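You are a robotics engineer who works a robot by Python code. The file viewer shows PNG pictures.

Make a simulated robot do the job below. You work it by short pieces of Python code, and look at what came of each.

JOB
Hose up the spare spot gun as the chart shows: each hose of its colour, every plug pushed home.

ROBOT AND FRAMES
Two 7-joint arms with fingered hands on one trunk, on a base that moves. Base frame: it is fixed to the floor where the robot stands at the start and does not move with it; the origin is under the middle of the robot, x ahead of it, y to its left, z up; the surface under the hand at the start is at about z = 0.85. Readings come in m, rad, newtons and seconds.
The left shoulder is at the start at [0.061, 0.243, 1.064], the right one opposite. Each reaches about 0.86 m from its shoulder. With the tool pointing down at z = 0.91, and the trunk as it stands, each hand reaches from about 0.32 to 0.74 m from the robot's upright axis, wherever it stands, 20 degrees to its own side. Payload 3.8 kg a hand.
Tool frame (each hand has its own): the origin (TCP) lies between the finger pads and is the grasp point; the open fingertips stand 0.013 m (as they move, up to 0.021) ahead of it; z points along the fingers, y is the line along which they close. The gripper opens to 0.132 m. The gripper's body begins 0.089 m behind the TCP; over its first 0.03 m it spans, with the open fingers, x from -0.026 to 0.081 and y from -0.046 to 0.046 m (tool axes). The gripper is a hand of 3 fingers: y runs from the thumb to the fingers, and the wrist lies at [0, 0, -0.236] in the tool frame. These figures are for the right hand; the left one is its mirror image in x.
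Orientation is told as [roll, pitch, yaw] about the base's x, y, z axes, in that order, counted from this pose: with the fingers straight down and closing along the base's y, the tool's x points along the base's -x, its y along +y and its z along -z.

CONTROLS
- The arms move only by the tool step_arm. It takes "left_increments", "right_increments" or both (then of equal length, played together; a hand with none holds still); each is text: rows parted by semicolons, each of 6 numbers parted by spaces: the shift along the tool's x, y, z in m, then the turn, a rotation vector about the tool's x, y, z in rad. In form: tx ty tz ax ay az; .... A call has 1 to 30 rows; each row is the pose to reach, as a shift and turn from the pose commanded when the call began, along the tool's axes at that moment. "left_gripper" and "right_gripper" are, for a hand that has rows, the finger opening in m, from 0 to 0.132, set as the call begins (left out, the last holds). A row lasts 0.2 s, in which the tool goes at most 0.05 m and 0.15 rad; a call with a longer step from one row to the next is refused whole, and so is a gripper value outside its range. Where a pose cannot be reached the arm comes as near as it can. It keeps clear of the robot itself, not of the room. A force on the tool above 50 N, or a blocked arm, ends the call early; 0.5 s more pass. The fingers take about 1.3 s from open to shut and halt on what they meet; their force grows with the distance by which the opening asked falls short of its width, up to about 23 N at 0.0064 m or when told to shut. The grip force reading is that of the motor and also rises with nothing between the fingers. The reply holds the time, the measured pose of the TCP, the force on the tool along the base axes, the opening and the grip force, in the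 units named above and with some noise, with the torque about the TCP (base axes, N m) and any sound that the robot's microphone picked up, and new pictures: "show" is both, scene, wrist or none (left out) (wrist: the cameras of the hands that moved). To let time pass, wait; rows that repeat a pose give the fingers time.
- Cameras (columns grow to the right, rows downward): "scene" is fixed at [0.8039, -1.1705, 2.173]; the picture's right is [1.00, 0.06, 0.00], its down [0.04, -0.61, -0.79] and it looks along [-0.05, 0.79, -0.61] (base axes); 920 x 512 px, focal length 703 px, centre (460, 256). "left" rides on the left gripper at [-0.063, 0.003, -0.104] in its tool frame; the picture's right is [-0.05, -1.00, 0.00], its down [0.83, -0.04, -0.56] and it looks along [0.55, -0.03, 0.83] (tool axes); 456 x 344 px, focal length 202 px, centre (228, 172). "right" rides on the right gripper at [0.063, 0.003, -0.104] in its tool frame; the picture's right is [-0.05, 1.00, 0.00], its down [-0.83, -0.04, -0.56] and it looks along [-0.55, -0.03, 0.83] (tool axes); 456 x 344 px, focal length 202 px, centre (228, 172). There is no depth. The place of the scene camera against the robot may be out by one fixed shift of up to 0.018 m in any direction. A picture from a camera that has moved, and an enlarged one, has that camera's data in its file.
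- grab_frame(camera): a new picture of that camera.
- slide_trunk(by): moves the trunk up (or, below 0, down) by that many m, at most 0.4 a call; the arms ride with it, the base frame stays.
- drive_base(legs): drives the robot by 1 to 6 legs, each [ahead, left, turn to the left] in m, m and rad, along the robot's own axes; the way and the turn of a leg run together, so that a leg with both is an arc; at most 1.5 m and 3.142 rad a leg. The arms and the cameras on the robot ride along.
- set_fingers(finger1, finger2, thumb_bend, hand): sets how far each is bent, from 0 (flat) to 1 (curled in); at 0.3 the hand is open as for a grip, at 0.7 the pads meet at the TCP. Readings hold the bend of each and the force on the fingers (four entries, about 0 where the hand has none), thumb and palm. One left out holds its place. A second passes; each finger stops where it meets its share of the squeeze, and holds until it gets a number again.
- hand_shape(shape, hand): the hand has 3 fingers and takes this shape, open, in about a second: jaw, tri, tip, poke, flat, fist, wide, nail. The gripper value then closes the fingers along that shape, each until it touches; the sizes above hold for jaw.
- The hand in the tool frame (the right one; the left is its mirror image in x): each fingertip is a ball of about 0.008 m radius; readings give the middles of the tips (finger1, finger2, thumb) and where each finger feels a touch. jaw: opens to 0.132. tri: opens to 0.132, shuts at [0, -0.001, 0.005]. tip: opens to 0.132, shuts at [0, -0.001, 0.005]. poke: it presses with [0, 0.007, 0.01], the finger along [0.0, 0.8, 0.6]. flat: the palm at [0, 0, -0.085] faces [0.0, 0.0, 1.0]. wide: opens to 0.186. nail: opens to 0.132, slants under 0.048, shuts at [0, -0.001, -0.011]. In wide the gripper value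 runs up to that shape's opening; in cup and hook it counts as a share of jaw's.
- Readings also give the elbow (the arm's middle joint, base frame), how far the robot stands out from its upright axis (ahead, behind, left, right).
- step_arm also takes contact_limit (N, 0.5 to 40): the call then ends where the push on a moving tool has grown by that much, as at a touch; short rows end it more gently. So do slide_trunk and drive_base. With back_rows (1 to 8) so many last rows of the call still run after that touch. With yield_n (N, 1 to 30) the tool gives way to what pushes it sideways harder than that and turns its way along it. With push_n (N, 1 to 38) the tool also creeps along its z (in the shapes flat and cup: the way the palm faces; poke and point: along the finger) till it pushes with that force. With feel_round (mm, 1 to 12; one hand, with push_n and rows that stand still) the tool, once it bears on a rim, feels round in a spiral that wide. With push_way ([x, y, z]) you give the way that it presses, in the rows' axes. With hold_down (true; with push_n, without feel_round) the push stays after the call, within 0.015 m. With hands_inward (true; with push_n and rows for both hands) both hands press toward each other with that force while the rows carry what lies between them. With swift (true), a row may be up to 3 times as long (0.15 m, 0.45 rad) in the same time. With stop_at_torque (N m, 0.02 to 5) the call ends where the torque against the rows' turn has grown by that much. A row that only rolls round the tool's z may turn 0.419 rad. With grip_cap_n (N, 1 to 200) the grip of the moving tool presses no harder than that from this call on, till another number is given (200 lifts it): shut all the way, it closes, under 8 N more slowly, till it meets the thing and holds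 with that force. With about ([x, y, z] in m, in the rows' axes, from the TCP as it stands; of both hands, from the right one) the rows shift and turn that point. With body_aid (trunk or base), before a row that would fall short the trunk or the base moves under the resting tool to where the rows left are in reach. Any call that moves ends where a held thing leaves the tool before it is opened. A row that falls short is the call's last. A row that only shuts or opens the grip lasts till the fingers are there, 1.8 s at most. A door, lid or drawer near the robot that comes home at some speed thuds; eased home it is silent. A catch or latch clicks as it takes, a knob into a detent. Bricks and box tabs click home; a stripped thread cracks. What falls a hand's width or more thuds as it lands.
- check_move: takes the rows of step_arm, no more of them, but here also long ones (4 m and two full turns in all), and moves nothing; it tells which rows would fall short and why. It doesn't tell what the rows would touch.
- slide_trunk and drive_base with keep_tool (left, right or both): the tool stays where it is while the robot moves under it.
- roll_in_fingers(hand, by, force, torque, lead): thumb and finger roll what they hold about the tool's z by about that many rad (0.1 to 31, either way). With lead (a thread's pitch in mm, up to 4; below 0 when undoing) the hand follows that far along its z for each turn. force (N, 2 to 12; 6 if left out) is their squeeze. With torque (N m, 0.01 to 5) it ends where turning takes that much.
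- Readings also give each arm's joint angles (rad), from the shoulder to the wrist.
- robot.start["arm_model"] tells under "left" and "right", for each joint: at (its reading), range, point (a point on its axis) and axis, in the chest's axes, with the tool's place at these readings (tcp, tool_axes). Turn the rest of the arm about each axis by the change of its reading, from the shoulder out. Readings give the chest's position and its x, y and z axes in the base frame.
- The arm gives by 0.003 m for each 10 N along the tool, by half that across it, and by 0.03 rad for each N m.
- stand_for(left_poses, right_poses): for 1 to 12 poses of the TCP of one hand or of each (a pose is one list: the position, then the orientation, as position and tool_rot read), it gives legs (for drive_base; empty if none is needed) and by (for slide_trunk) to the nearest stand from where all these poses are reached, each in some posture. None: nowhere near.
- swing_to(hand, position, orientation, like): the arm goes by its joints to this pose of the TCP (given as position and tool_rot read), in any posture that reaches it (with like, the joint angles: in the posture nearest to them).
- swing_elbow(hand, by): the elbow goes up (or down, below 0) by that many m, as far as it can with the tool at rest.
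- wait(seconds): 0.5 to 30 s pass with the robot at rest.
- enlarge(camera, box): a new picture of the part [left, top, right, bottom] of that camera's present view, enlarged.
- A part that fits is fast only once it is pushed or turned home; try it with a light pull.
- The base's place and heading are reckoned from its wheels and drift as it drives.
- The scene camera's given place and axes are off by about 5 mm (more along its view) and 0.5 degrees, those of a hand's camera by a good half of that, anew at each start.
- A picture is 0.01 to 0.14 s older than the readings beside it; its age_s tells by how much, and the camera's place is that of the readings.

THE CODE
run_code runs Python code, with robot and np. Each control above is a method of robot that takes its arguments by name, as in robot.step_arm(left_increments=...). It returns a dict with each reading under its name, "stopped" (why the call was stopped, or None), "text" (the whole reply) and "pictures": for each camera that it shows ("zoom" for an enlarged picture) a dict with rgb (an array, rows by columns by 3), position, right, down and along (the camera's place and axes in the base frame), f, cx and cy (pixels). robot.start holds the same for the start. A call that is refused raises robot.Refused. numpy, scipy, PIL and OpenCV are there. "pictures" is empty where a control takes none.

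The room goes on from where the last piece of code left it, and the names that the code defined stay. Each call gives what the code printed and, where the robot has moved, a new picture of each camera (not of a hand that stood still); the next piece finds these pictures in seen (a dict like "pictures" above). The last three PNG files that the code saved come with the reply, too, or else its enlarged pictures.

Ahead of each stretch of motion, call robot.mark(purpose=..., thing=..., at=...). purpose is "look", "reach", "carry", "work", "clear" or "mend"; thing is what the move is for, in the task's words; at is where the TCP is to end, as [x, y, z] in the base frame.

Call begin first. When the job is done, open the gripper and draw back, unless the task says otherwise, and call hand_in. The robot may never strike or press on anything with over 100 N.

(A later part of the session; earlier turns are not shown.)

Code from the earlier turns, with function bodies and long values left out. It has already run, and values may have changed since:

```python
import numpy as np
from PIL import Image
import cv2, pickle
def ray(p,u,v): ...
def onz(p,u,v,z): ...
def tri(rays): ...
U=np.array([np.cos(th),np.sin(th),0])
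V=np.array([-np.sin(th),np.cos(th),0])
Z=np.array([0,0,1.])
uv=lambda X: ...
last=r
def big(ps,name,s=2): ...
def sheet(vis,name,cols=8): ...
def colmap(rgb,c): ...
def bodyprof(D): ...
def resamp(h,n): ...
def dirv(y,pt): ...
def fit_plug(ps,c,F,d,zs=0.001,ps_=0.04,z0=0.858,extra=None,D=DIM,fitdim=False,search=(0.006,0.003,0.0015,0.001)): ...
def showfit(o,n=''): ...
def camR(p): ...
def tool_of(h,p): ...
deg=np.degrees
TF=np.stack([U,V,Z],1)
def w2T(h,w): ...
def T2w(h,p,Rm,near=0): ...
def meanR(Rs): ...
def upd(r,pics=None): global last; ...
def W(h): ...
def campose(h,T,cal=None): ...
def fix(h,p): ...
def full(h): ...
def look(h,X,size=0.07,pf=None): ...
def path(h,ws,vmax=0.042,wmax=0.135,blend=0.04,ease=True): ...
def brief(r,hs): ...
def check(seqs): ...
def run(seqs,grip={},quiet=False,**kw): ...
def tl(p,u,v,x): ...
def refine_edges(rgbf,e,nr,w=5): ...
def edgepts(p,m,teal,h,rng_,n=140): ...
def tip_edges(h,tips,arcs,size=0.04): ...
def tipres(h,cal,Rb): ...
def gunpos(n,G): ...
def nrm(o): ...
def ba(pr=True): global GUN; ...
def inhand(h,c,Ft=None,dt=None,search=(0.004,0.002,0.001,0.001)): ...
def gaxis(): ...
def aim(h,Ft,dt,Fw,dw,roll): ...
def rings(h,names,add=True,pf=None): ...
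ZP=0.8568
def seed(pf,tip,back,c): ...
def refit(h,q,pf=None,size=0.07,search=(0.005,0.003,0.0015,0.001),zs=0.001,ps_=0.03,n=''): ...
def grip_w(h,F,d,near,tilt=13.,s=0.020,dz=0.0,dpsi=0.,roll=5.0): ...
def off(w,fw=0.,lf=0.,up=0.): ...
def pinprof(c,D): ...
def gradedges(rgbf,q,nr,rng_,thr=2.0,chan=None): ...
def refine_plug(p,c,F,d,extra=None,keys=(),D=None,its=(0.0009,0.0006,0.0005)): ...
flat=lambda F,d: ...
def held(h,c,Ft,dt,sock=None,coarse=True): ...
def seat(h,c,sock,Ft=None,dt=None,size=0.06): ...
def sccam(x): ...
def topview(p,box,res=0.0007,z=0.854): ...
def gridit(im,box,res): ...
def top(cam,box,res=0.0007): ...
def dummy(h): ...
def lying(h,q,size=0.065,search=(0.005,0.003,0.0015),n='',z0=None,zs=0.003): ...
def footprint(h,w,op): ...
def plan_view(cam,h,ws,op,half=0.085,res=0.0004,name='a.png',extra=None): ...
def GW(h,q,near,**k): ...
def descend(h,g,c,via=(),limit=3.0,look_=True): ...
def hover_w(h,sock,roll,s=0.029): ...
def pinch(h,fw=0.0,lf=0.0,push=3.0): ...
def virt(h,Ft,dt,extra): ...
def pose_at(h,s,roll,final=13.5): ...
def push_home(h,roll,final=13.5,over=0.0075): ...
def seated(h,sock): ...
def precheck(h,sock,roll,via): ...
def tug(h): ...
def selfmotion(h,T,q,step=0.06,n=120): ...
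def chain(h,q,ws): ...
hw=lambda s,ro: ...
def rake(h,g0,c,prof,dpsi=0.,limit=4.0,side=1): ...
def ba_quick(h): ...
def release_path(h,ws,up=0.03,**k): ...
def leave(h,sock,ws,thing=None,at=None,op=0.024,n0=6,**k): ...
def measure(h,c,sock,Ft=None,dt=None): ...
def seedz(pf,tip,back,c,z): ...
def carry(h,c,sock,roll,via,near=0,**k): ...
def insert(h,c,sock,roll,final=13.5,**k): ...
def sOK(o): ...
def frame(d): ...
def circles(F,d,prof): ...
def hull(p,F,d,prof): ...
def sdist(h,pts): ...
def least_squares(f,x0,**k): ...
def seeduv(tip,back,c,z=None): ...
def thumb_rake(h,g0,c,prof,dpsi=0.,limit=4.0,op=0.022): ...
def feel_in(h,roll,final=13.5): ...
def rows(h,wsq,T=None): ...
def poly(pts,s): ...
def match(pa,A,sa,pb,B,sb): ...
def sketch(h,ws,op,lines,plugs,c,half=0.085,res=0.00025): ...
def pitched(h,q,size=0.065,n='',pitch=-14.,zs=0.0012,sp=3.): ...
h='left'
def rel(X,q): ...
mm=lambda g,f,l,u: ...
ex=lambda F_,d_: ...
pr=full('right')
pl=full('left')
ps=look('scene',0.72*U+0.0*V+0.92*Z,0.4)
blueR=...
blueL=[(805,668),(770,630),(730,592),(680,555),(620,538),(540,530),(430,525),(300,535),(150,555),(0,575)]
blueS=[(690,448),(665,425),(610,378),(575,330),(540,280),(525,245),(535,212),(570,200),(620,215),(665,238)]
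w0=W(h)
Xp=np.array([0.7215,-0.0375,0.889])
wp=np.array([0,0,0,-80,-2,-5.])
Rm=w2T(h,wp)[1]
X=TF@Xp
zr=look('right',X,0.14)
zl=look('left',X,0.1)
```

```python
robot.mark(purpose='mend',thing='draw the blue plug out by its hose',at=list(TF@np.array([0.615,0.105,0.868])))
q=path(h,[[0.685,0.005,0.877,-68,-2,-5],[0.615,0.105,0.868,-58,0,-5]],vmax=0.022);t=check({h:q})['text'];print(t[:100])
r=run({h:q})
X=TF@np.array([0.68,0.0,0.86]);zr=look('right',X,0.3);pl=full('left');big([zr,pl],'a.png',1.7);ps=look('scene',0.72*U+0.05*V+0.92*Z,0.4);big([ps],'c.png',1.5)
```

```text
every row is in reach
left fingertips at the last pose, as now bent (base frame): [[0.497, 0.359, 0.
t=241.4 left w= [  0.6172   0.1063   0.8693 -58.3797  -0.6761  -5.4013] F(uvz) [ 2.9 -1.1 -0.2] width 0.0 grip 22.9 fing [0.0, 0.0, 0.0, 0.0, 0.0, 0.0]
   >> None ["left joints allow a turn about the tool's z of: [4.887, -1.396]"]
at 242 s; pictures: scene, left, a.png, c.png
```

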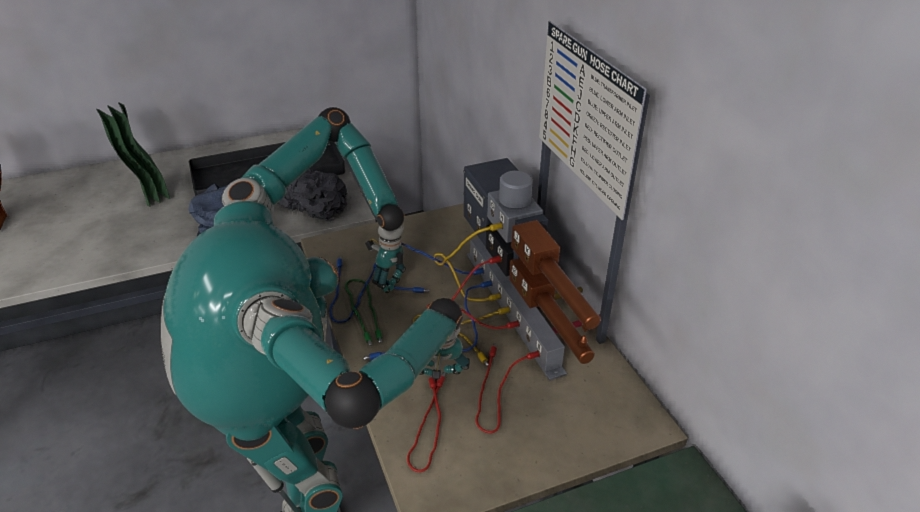

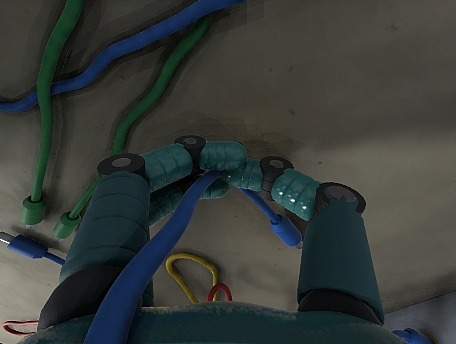

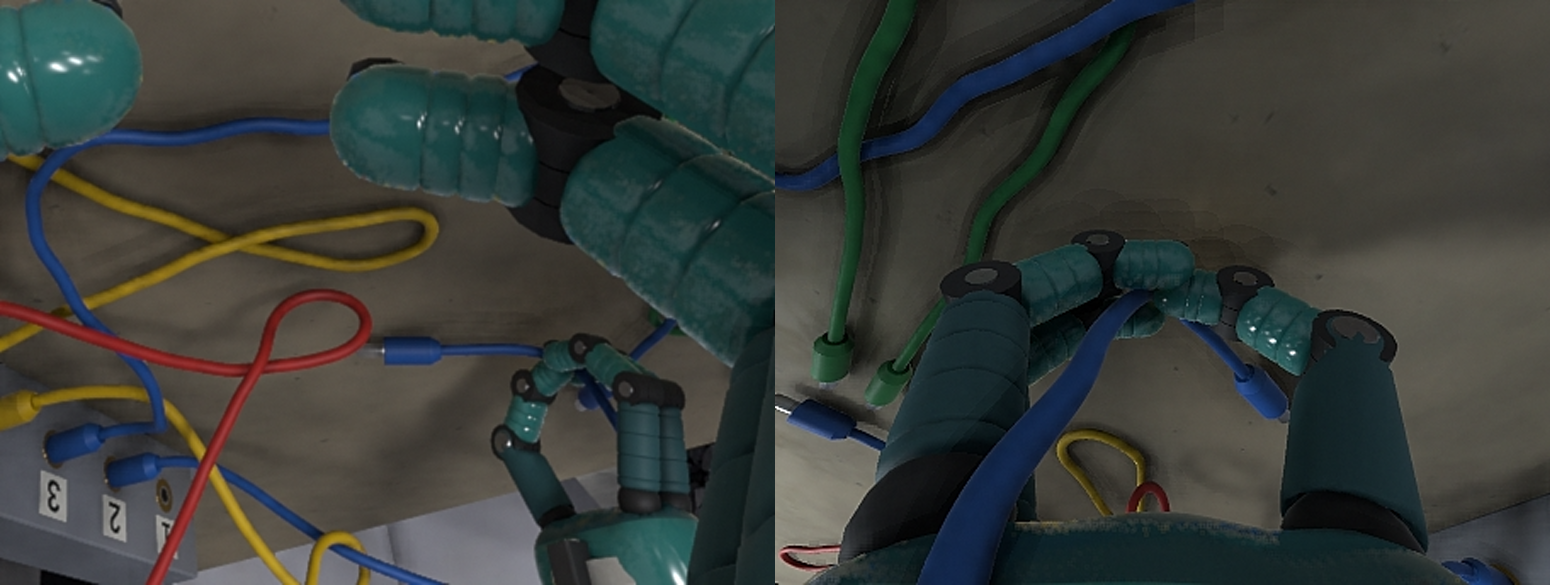

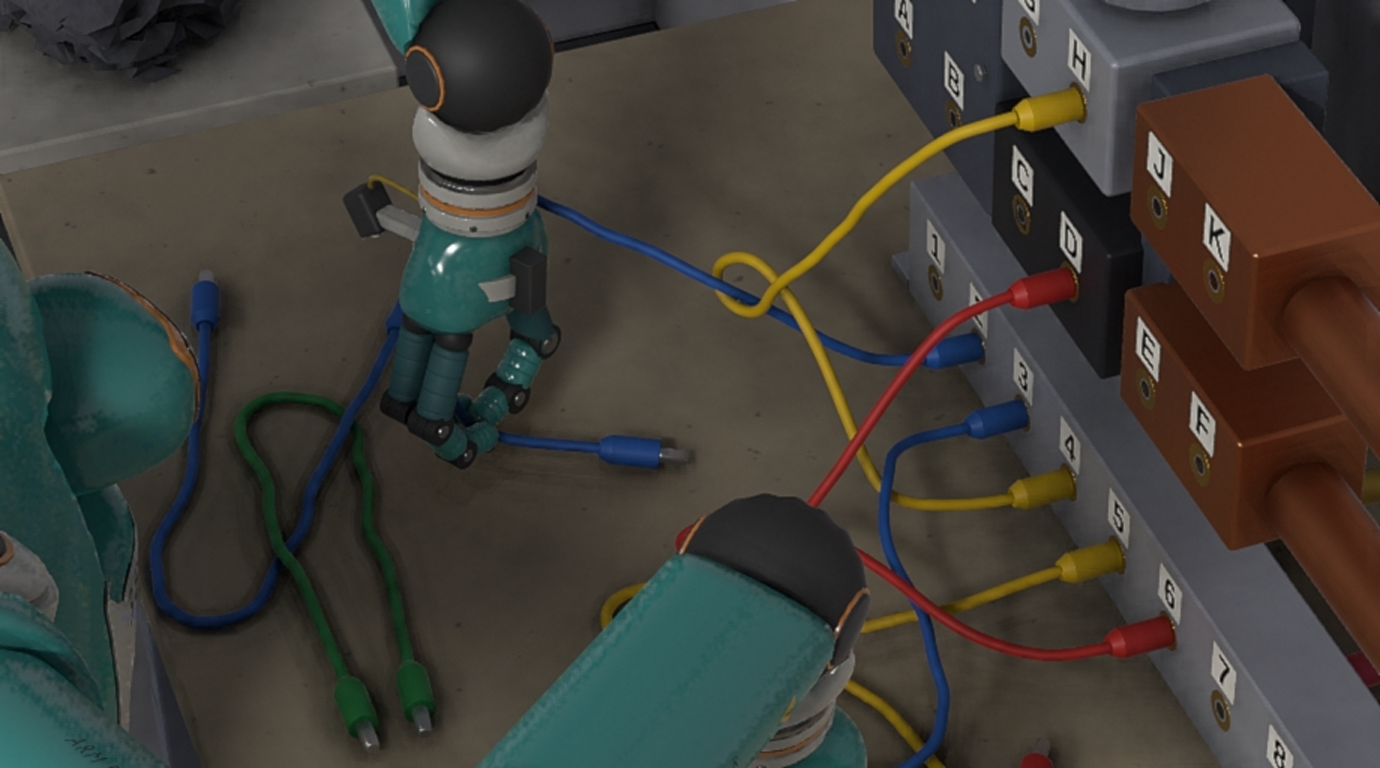

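```python
X=TF@np.array([0.61,0.15,0.97]);zr=look('right',X,0.26);ps=look('scene',X,0.2);big([zr],'a.png',2.5);big([ps],'c.png',1.5);big([full('left')],'b.png',3)
print(last['text'][:1500])
```

```text
time: 241.4
left_position: [0.5124, 0.3593, 0.8694]
left_tool_rot: [0.093, -0.011, 2.562]
left_wrist_force: [3.1, 0.2, -0.2]
left_wrist_torque: [-0.05, 0.37, -0.12]
left_width: 0.0
left_gripper_force: 22.9
left_shape: nail
left_bend: [0.8, 0.76, 0.88]
left_finger forces: [0.0, 0.0, 0.0, 0.0, 0.0, 0.0]
left_fingertips: [[-0.0117, -0.0022, -0.0136], [0.0118, 0.0062, -0.0118], [-0.0001, -0.006, -0.0129]]
left_joint angles: [1.97, 1.014, -2.061, 2.077, -1.393, 0.887, 1.822]
left_elbow: [0.3567, 0.5417, 1.2898]
right_position: [0.6925, -0.0597, 0.9889]
right_tool_rot: [0.09, -0.258, 1.555]
right_wrist_force: [0.7, -0.5, 0.7]
right_wrist_torque: [-0.01, 0.02, -0.02]
right_width: 0.0225
right_gripper_force: 0.1
right_shape: nail
right_bend: [0.69, 0.69, 0.53]
right_finger forces: [0.0, 0.0, 0.1, 0.1, 0.1, 0.1]
right_fingertips: [[0.0119, 0.0185, -0.0111], [-0.0119, 0.02, -0.0116], [-0.0008, -0.0201, -0.0125]]
right_joint angles: [1.325, 1.768, -1.131, 2.204, 1.948, -1.199, -1.984]
right_elbow: [0.5813, -0.3832, 1.257]
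left joints allow a turn about the tool's z of: [4.887, -1.396]
trunk travel left (down, up): [-0.469, 0.013]
robot x, y, heading: [0.2437, 0.0609, 0.436]
stands out: [0.435, 0.28, 0.467, 0.619]
chest position: [0.2429, 0.0572, 1.174]
chest axes: [[0.8907, 0.4167, -0.182], [-0.4237, 0.9058, 0.0001], [0.1649, 0.077, 0.9833]]
at 242 s; pictures: a.png, c.png, b.png
```

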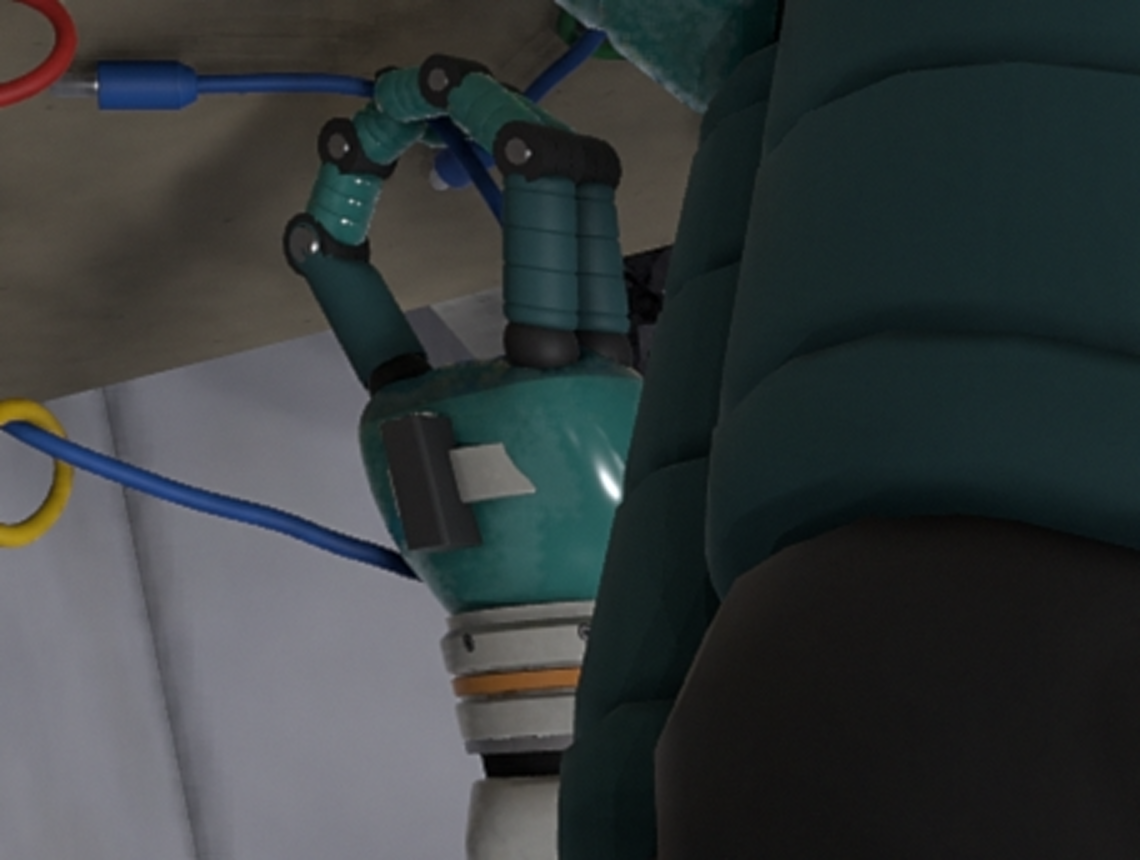

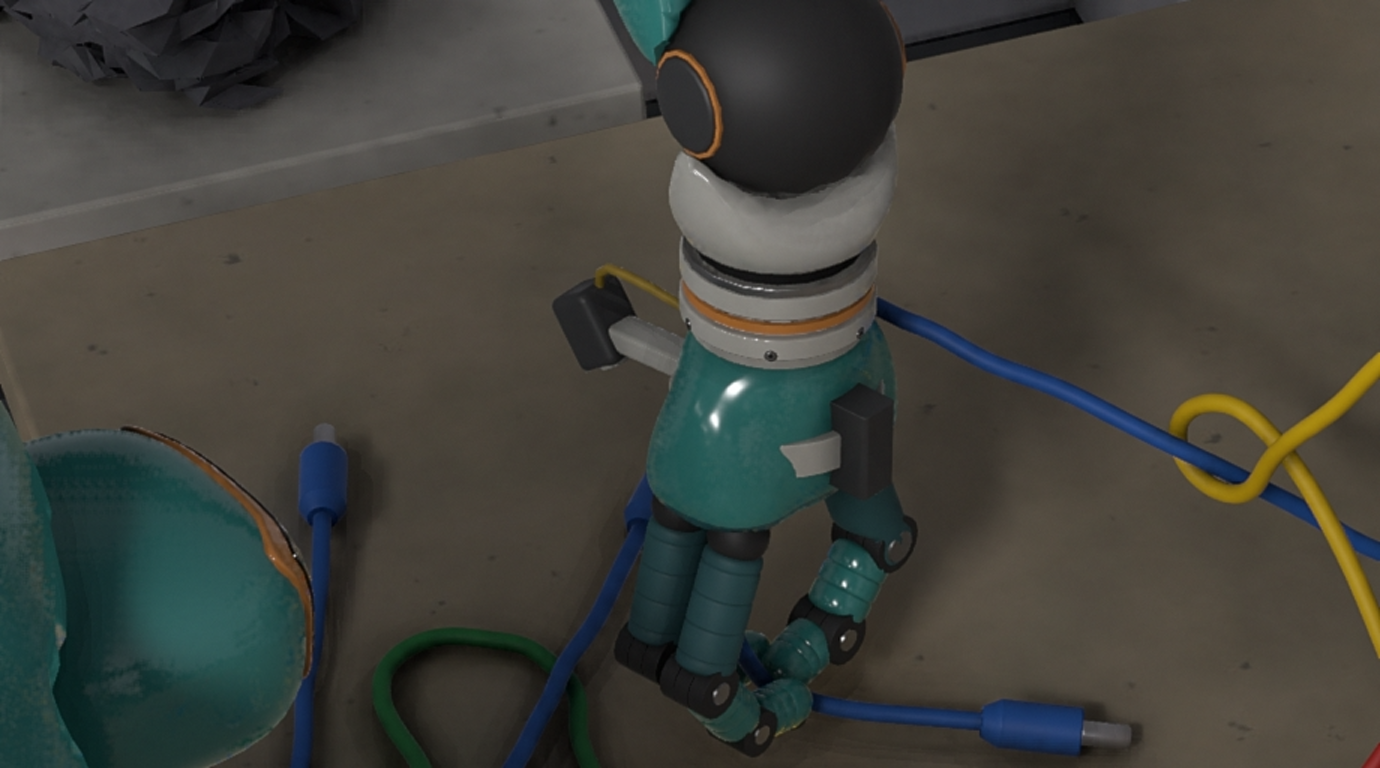

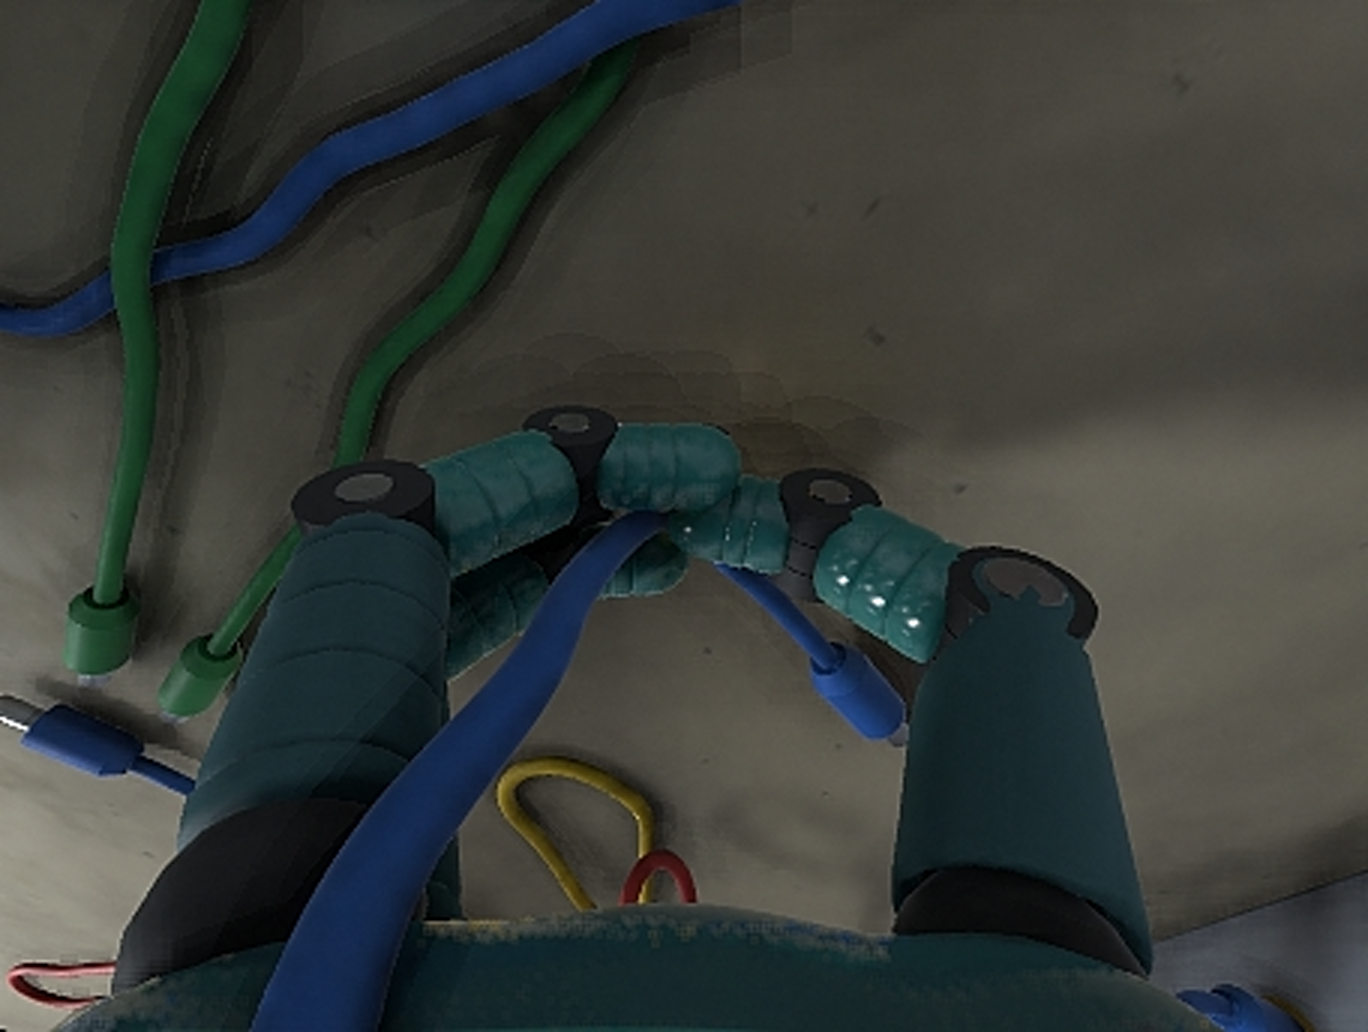

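```python
X=TF@np.array([0.70,0.06,0.857]);zs=look('scene',X,0.1)
b2a=seedz(ps,(1130,735),(982,716),'b',ZP) if False else seedz(ps,(1130/1.5,735/1.5),(982/1.5,716/1.5),'b',ZP);print(uv(b2a['F']),deg(np.arctan2(b2a['d']@V,b2a['d']@U)))
w0=W(h);robot.mark(purpose='reach',thing='free plug of the blue hose from socket 2',at=list(b2a['F']-0.02*b2a['d']))
q=[w0+[0.003,-0.001,0,0,0,0],w0+[0.007,-0.003,0,1,0,0],w0+[0.012,-0.005,0,2,1,0],w0+[0.021,-0.009,0,5,3,0],w0+[0.032,-0.014,0,9,6,0],w0+[0.042,-0.019,0,13,8,0],w0+[0.047,-0.021,0,15,9,0],w0+[0.048,-0.021,0,15,9,0]]
r=run({h:q},{h:0.030})
ps=look('scene',0.70*U+0.1*V+0.92*Z,0.32);big([ps],'c.png',1.5);big([look('right',TF@np.array([0.66,0.1,0.93]),0.34),full('left')],'a.png',1.7)
```

```text
[0.7094 0.0745 0.8568] -32.5172155943096
t=243.6 left w= [  0.6639   0.0845   0.8702 -43.1422   8.8228  -4.8387] F(uvz) [ 0.2 -0.9 -0.5] width 0.0329 grip 0.1 fing [0.1, 0.0, 0.0, 0.0, 0.0, 0.0]
   >> None ["left joints allow a turn about the tool's z of: [5.061, -1.222]"]
at 244 s; pictures: scene, left, c.png, a.png
```

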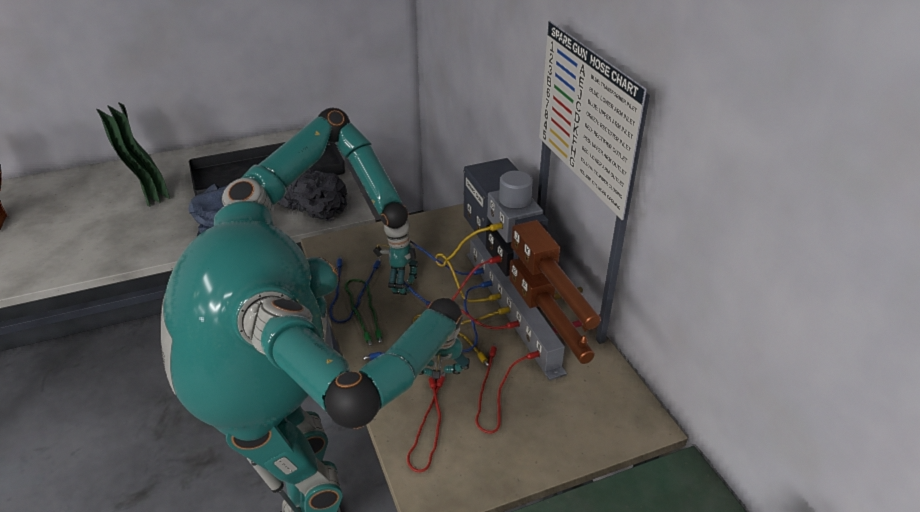

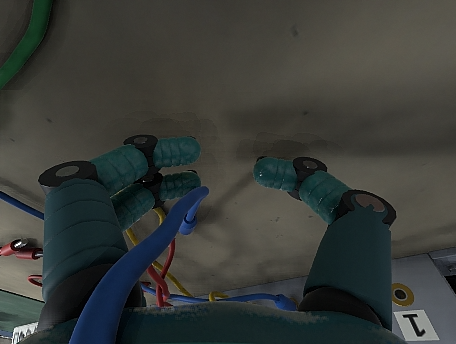

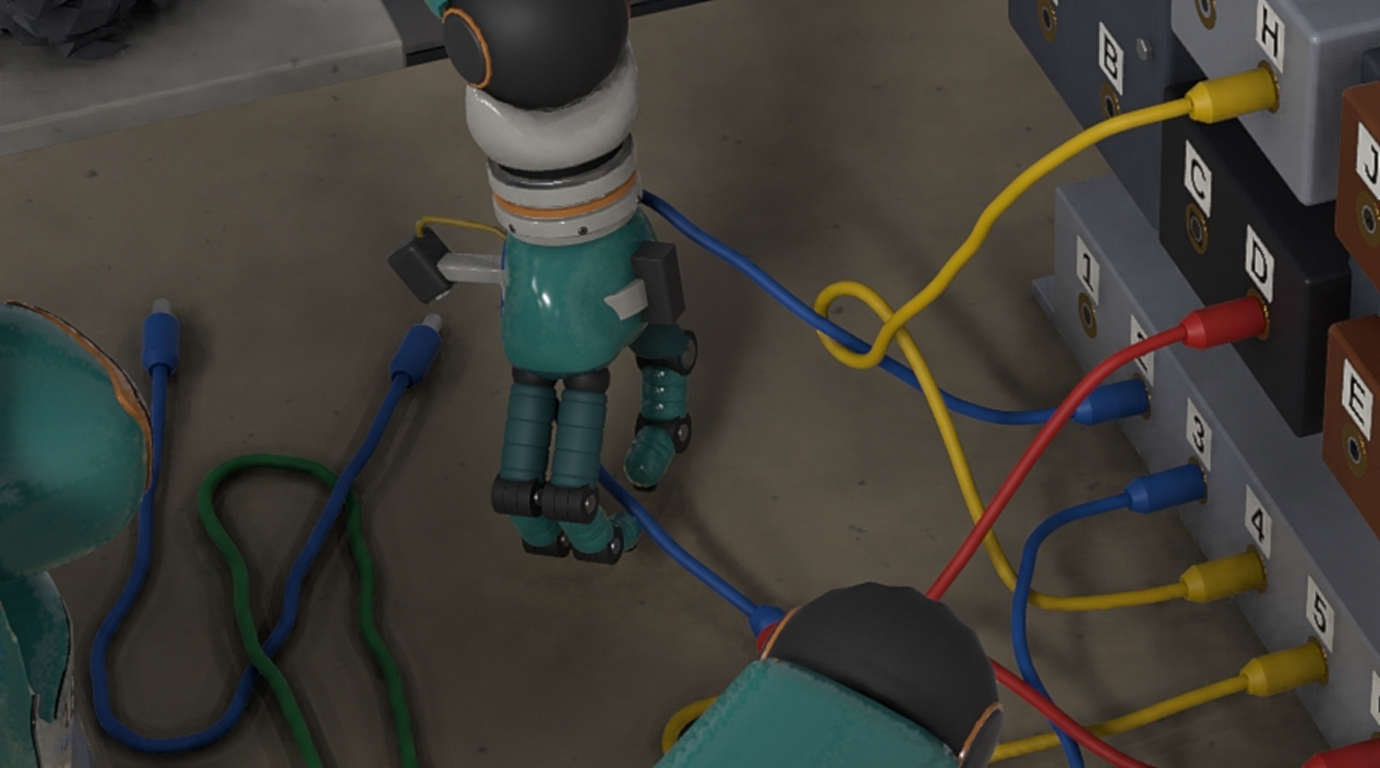

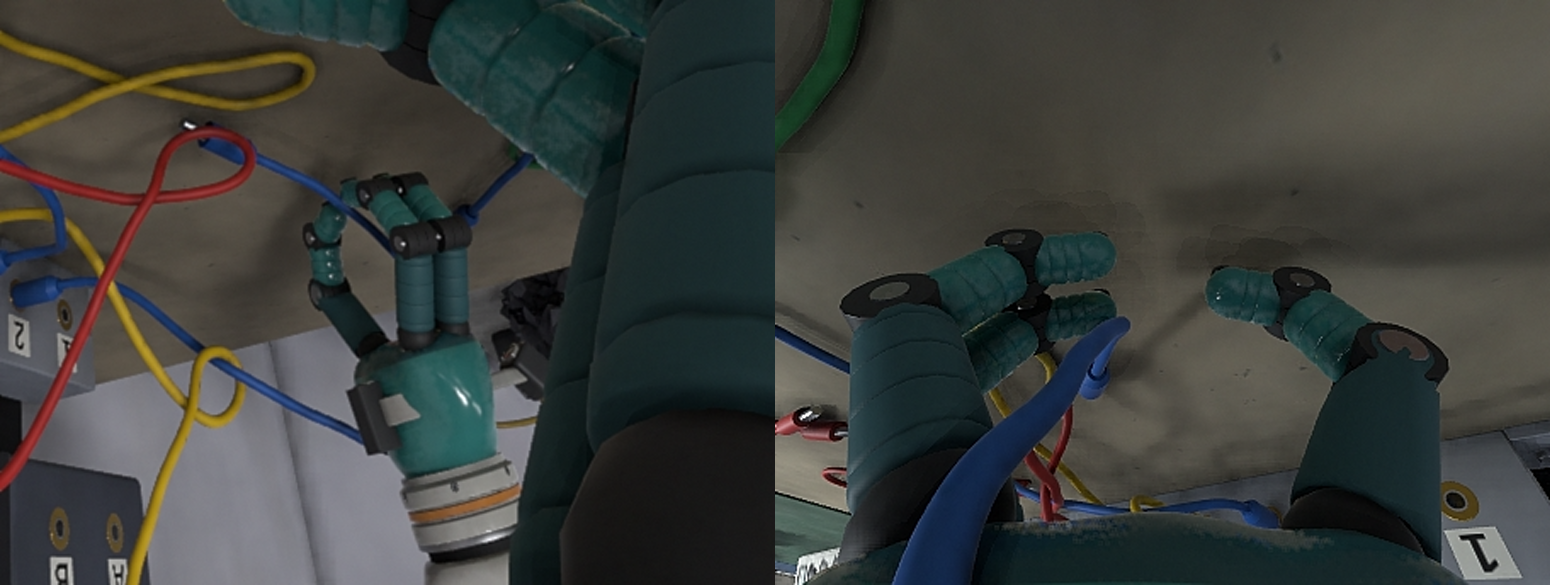

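```python
X=TF@np.array([0.71,0.01,0.865]);zr=look('right',X,0.14);zl=look('left',X,0.12);big([zr],'a.png',2.5);big([zl],'b.png',2.5)
ps=look('scene',TF@np.array([0.63,0.11,0.98]),0.1);big([ps],'c.png',1.3)
```

```text
at 244 s; pictures: a.png, b.png, c.png
```

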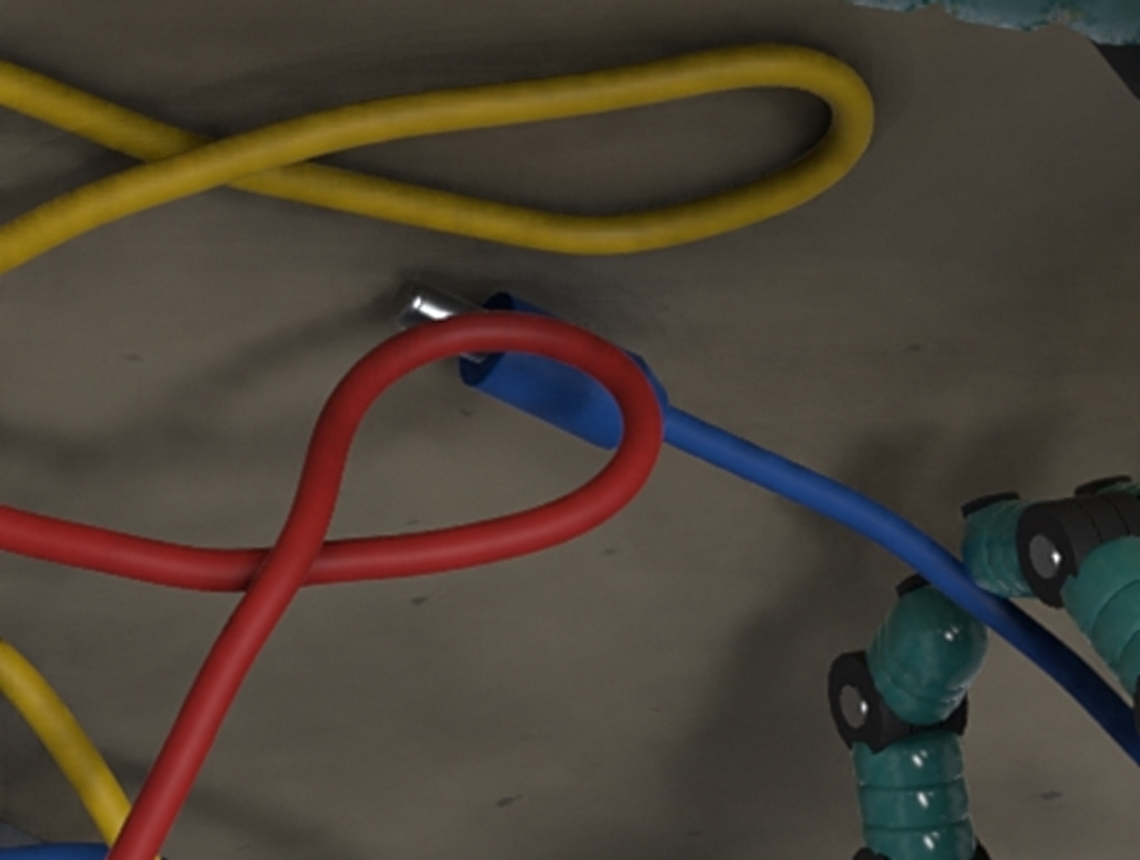

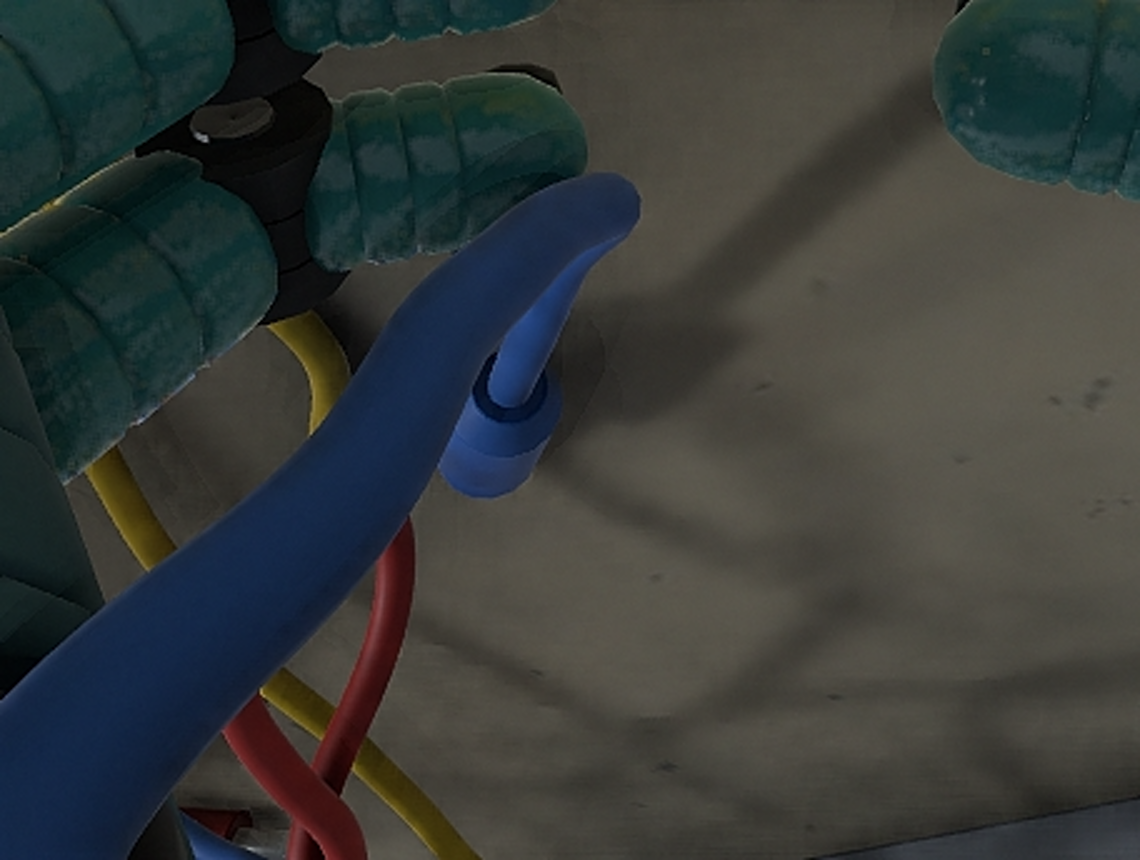

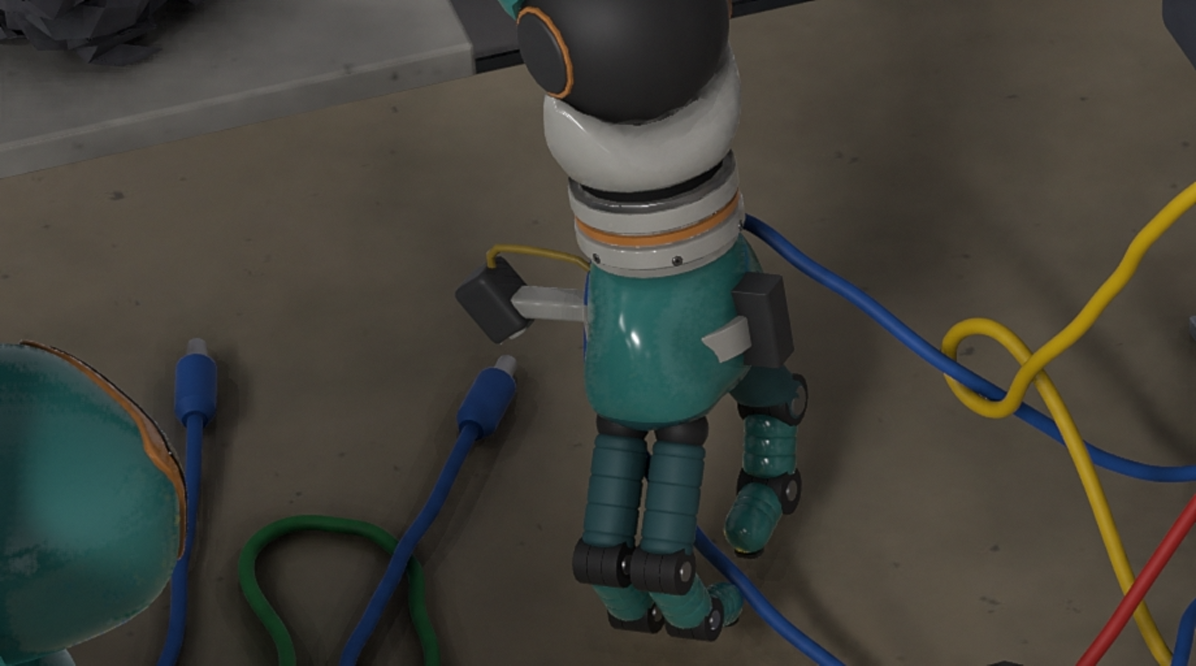

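```python
c_=ps['rgb'][170:310,400:520];Image.fromarray(cv2.resize(np.clip(c_*1.6,0,255).astype(np.uint8),None,fx=7,fy=7,interpolation=cv2.INTER_CUBIC)).save('c.png')
B,e=tri([ray(zr,668/2.5,420/2.5),ray(zl,510/2.5,395/2.5)]);print('tail',uv(B),e);T=onz(zr,402/2.5,305/2.5,0.853);print('tip',uv(T),np.linalg.norm(T-B),deg(np.arctan2((T-B)@V,(T-B)@U)))
match(zr,[(700,435),(780,470),(860,513),(920,555),(980,605),(1040,655),(1130,745)],2.5,zl,[(510,395),(540,320),(580,255),(615,215),(600,195),(540,235),(450,320),(390,440),(300,560),(150,680),(50,790)],2.5)
print('red');match(zr,[(290,570),(330,440),(380,365),(480,328)],2.5,zl,[(300,860),(330,780),(375,670),(395,590),(395,520),(380,450)],2.5)
```

```text
tail [0.6954 0.0136 0.8678] [np.float64(0.0012286658347839027), np.float64(0.0012286658347839137)]
tip [ 0.7221 -0.0248  0.853 ] 0.049036018339946155 -55.21319781817595
[700. 435.] [([0.692, 0.022, 0.867], np.float64(0.0)), ([0.687, 0.004, 0.875], np.float64(0.0))]
[780. 470.] [([0.684, 0.036, 0.871], np.float64(0.0)), ([0.68, 0.019, 0.878], np.float64(0.0))]
[860. 513.] [([0.676, 0.05, 0.876], np.float64(0.0)), ([0.672, 0.034, 0.882], np.float64(0.0))]
[920. 555.] [([0.67, 0.062, 0.881], np.float64(0.0)), ([0.667, 0.045, 0.887], np.float64(0.0))]
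[980. 605.] [([0.665, 0.069, 0.889], np.float64(0.0)), ([0.662, 0.055, 0.894], np.float64(0.0))]
[1040.  655.] [([0.659, 0.077, 0.897], np.float64(0.0)), ([0.657, 0.066, 0.901], np.float64(0.0))]
[1130.  745.] [([0.65, 0.087, 0.911], np.float64(0.0)), ([0.649, 0.076, 0.914], np.float64(0.0))]
red
[290. 570.] [([0.732, -0.06, 0.904], np.float64(0.5))]
[330. 440.] [([0.727, -0.05, 0.883], np.float64(0.0))]
[380. 365.] [([0.721, -0.041, 0.87], np.float64(0.0))]
[480. 328.] [([0.708, -0.029, 0.863], np.float64(0.0))]
at 244 s; pictures: c.png
```

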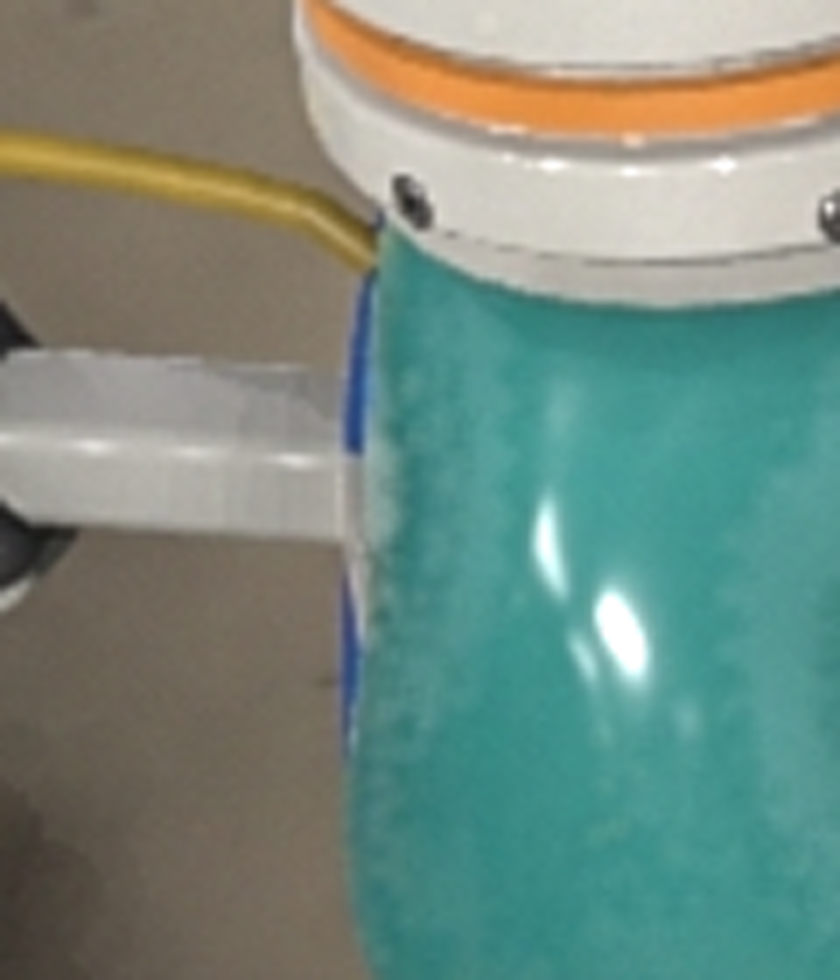

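```python
robot.mark(purpose='mend',thing='lay the standing bend of the blue hose down',at=list(TF@np.array([0.655,0.275,0.885])))
q=path(h,[[0.652,0.098,0.91,-48,6,-5],[0.645,0.112,0.952,-55,4,-5]],vmax=0.02)
r=run({h:q})
ps=look('scene',0.70*U+0.1*V+0.94*Z,0.32);big([ps],'c.png',1.5);big([look('right',TF@np.array([0.66,0.1,0.95]),0.36),full('left')],'a.png',1.7)
```

```text
t=245.7 left w= [  0.6456   0.1086   0.9451 -56.4149   1.0251  -8.7498] F(uvz) [ 14.6  -7.3 -17.3] width 0.0301 grip 0.1 fing [0.1, 0.0, 0.1, 0.1, 0.0, 0.1]
   >> None ["left joints allow a turn about the tool's z of: [4.712, -1.571]"]
at 247 s; pictures: scene, left, c.png, a.png
```

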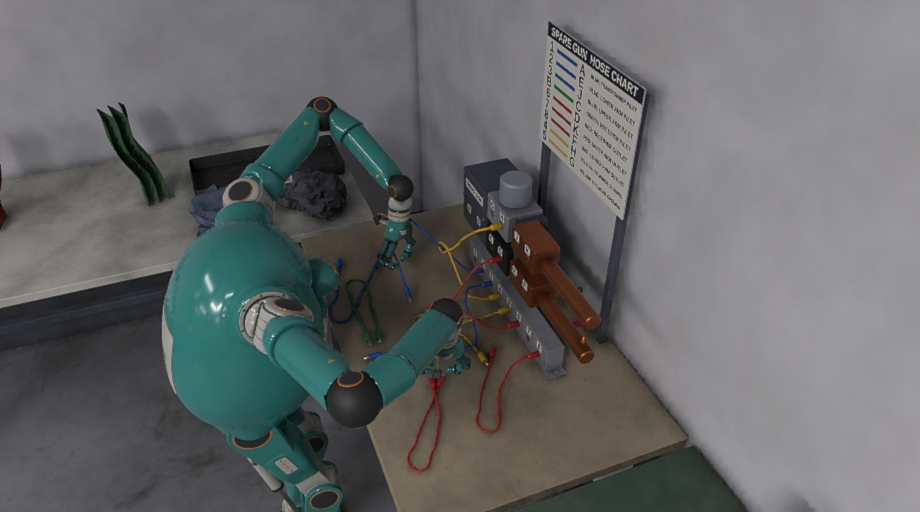

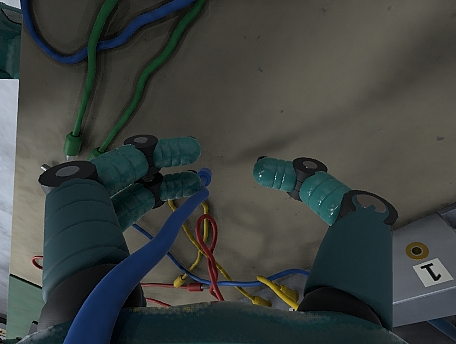

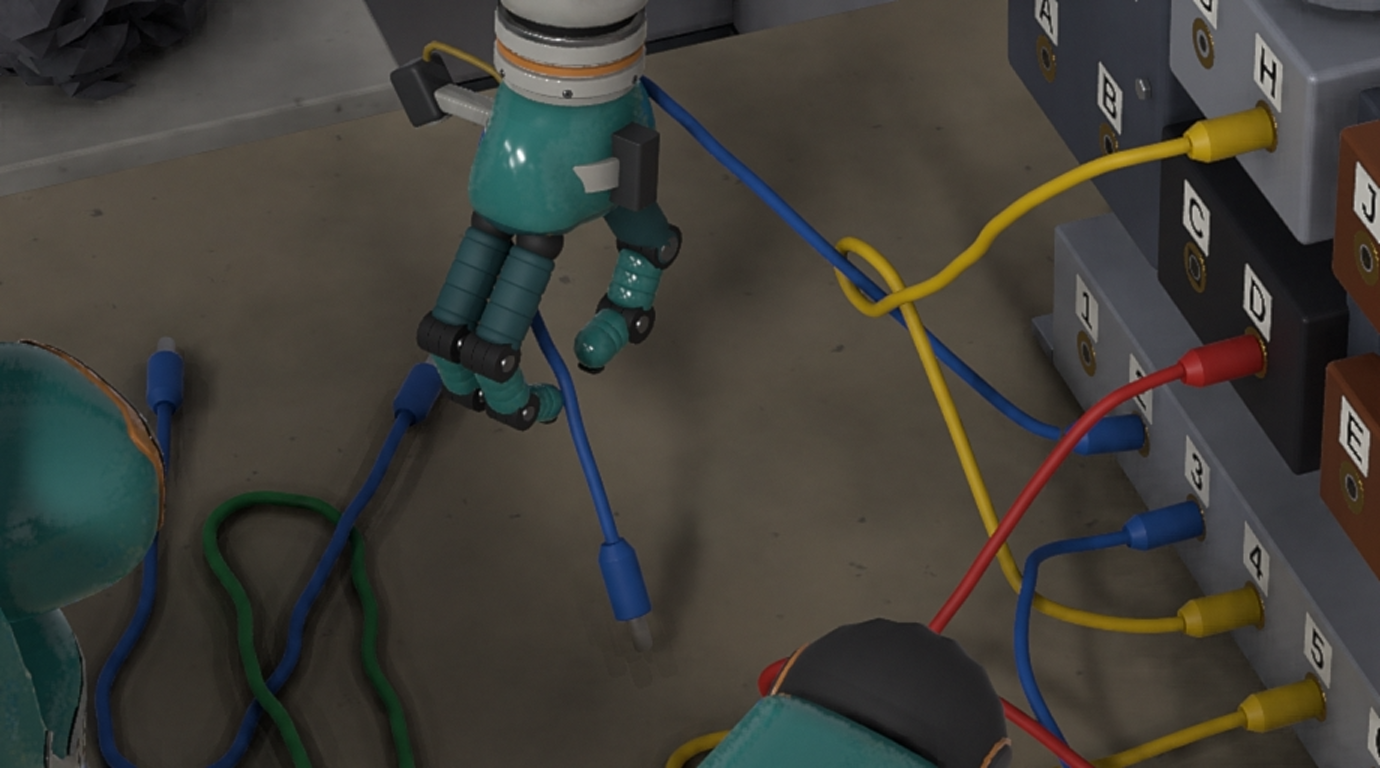

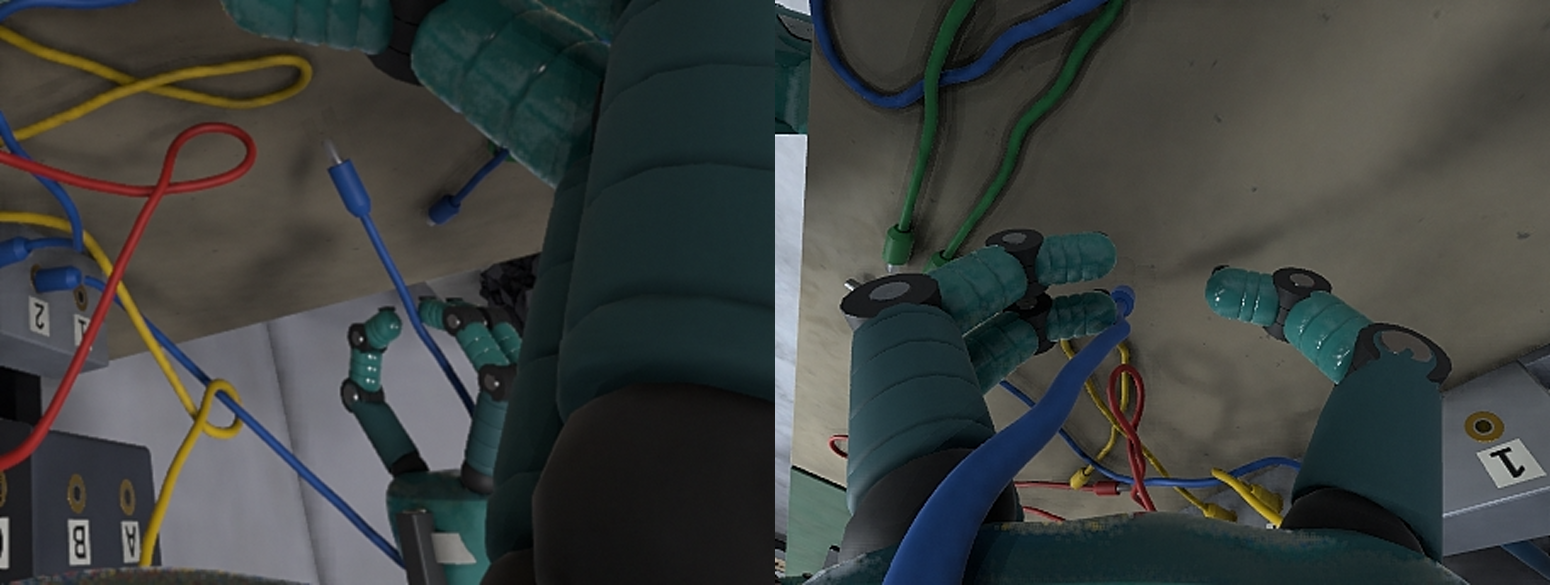

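```python
robot.mark(purpose='mend',thing='slacken the caught blue hose',at=list(TF@np.array([0.668,0.105,0.925])))
r=run({h:[[0.652,0.110,0.942,-55,4,-5],[0.661,0.108,0.933,-55,4,-5],[0.667,0.106,0.927,-55,4,-5],[0.668,0.105,0.926,-55,4,-5],[0.668,0.105,0.926,-55,4,-5]]})
print(last['left_wrist_torque'])
ps=look('scene',0.70*U+0.1*V+0.96*Z,0.32);big([ps],'c.png',1.5);big([look('right',TF@np.array([0.66,0.1,0.98]),0.36),full('left')],'a.png',1.7)
ps2=look('scene',TF@np.array([0.655,0.125,1.04]),0.1);big([ps2],'b.png',1.5)
```

```text
t=247.8 left w= [  0.6689   0.1088   0.9313 -53.9547   5.5988  -2.7875] F(uvz) [ 4.2 -3.  -6.1] width 0.0308 grip 0.0 fing [0.0, 0.0, 0.0, 0.1, 0.0, 0.0]
   >> None ["left joints allow a turn about the tool's z of: [4.712, -1.396]"]
[-0.11, 0.71, -0.24]
at 250 s; pictures: scene, left, c.png, a.png, b.png
```

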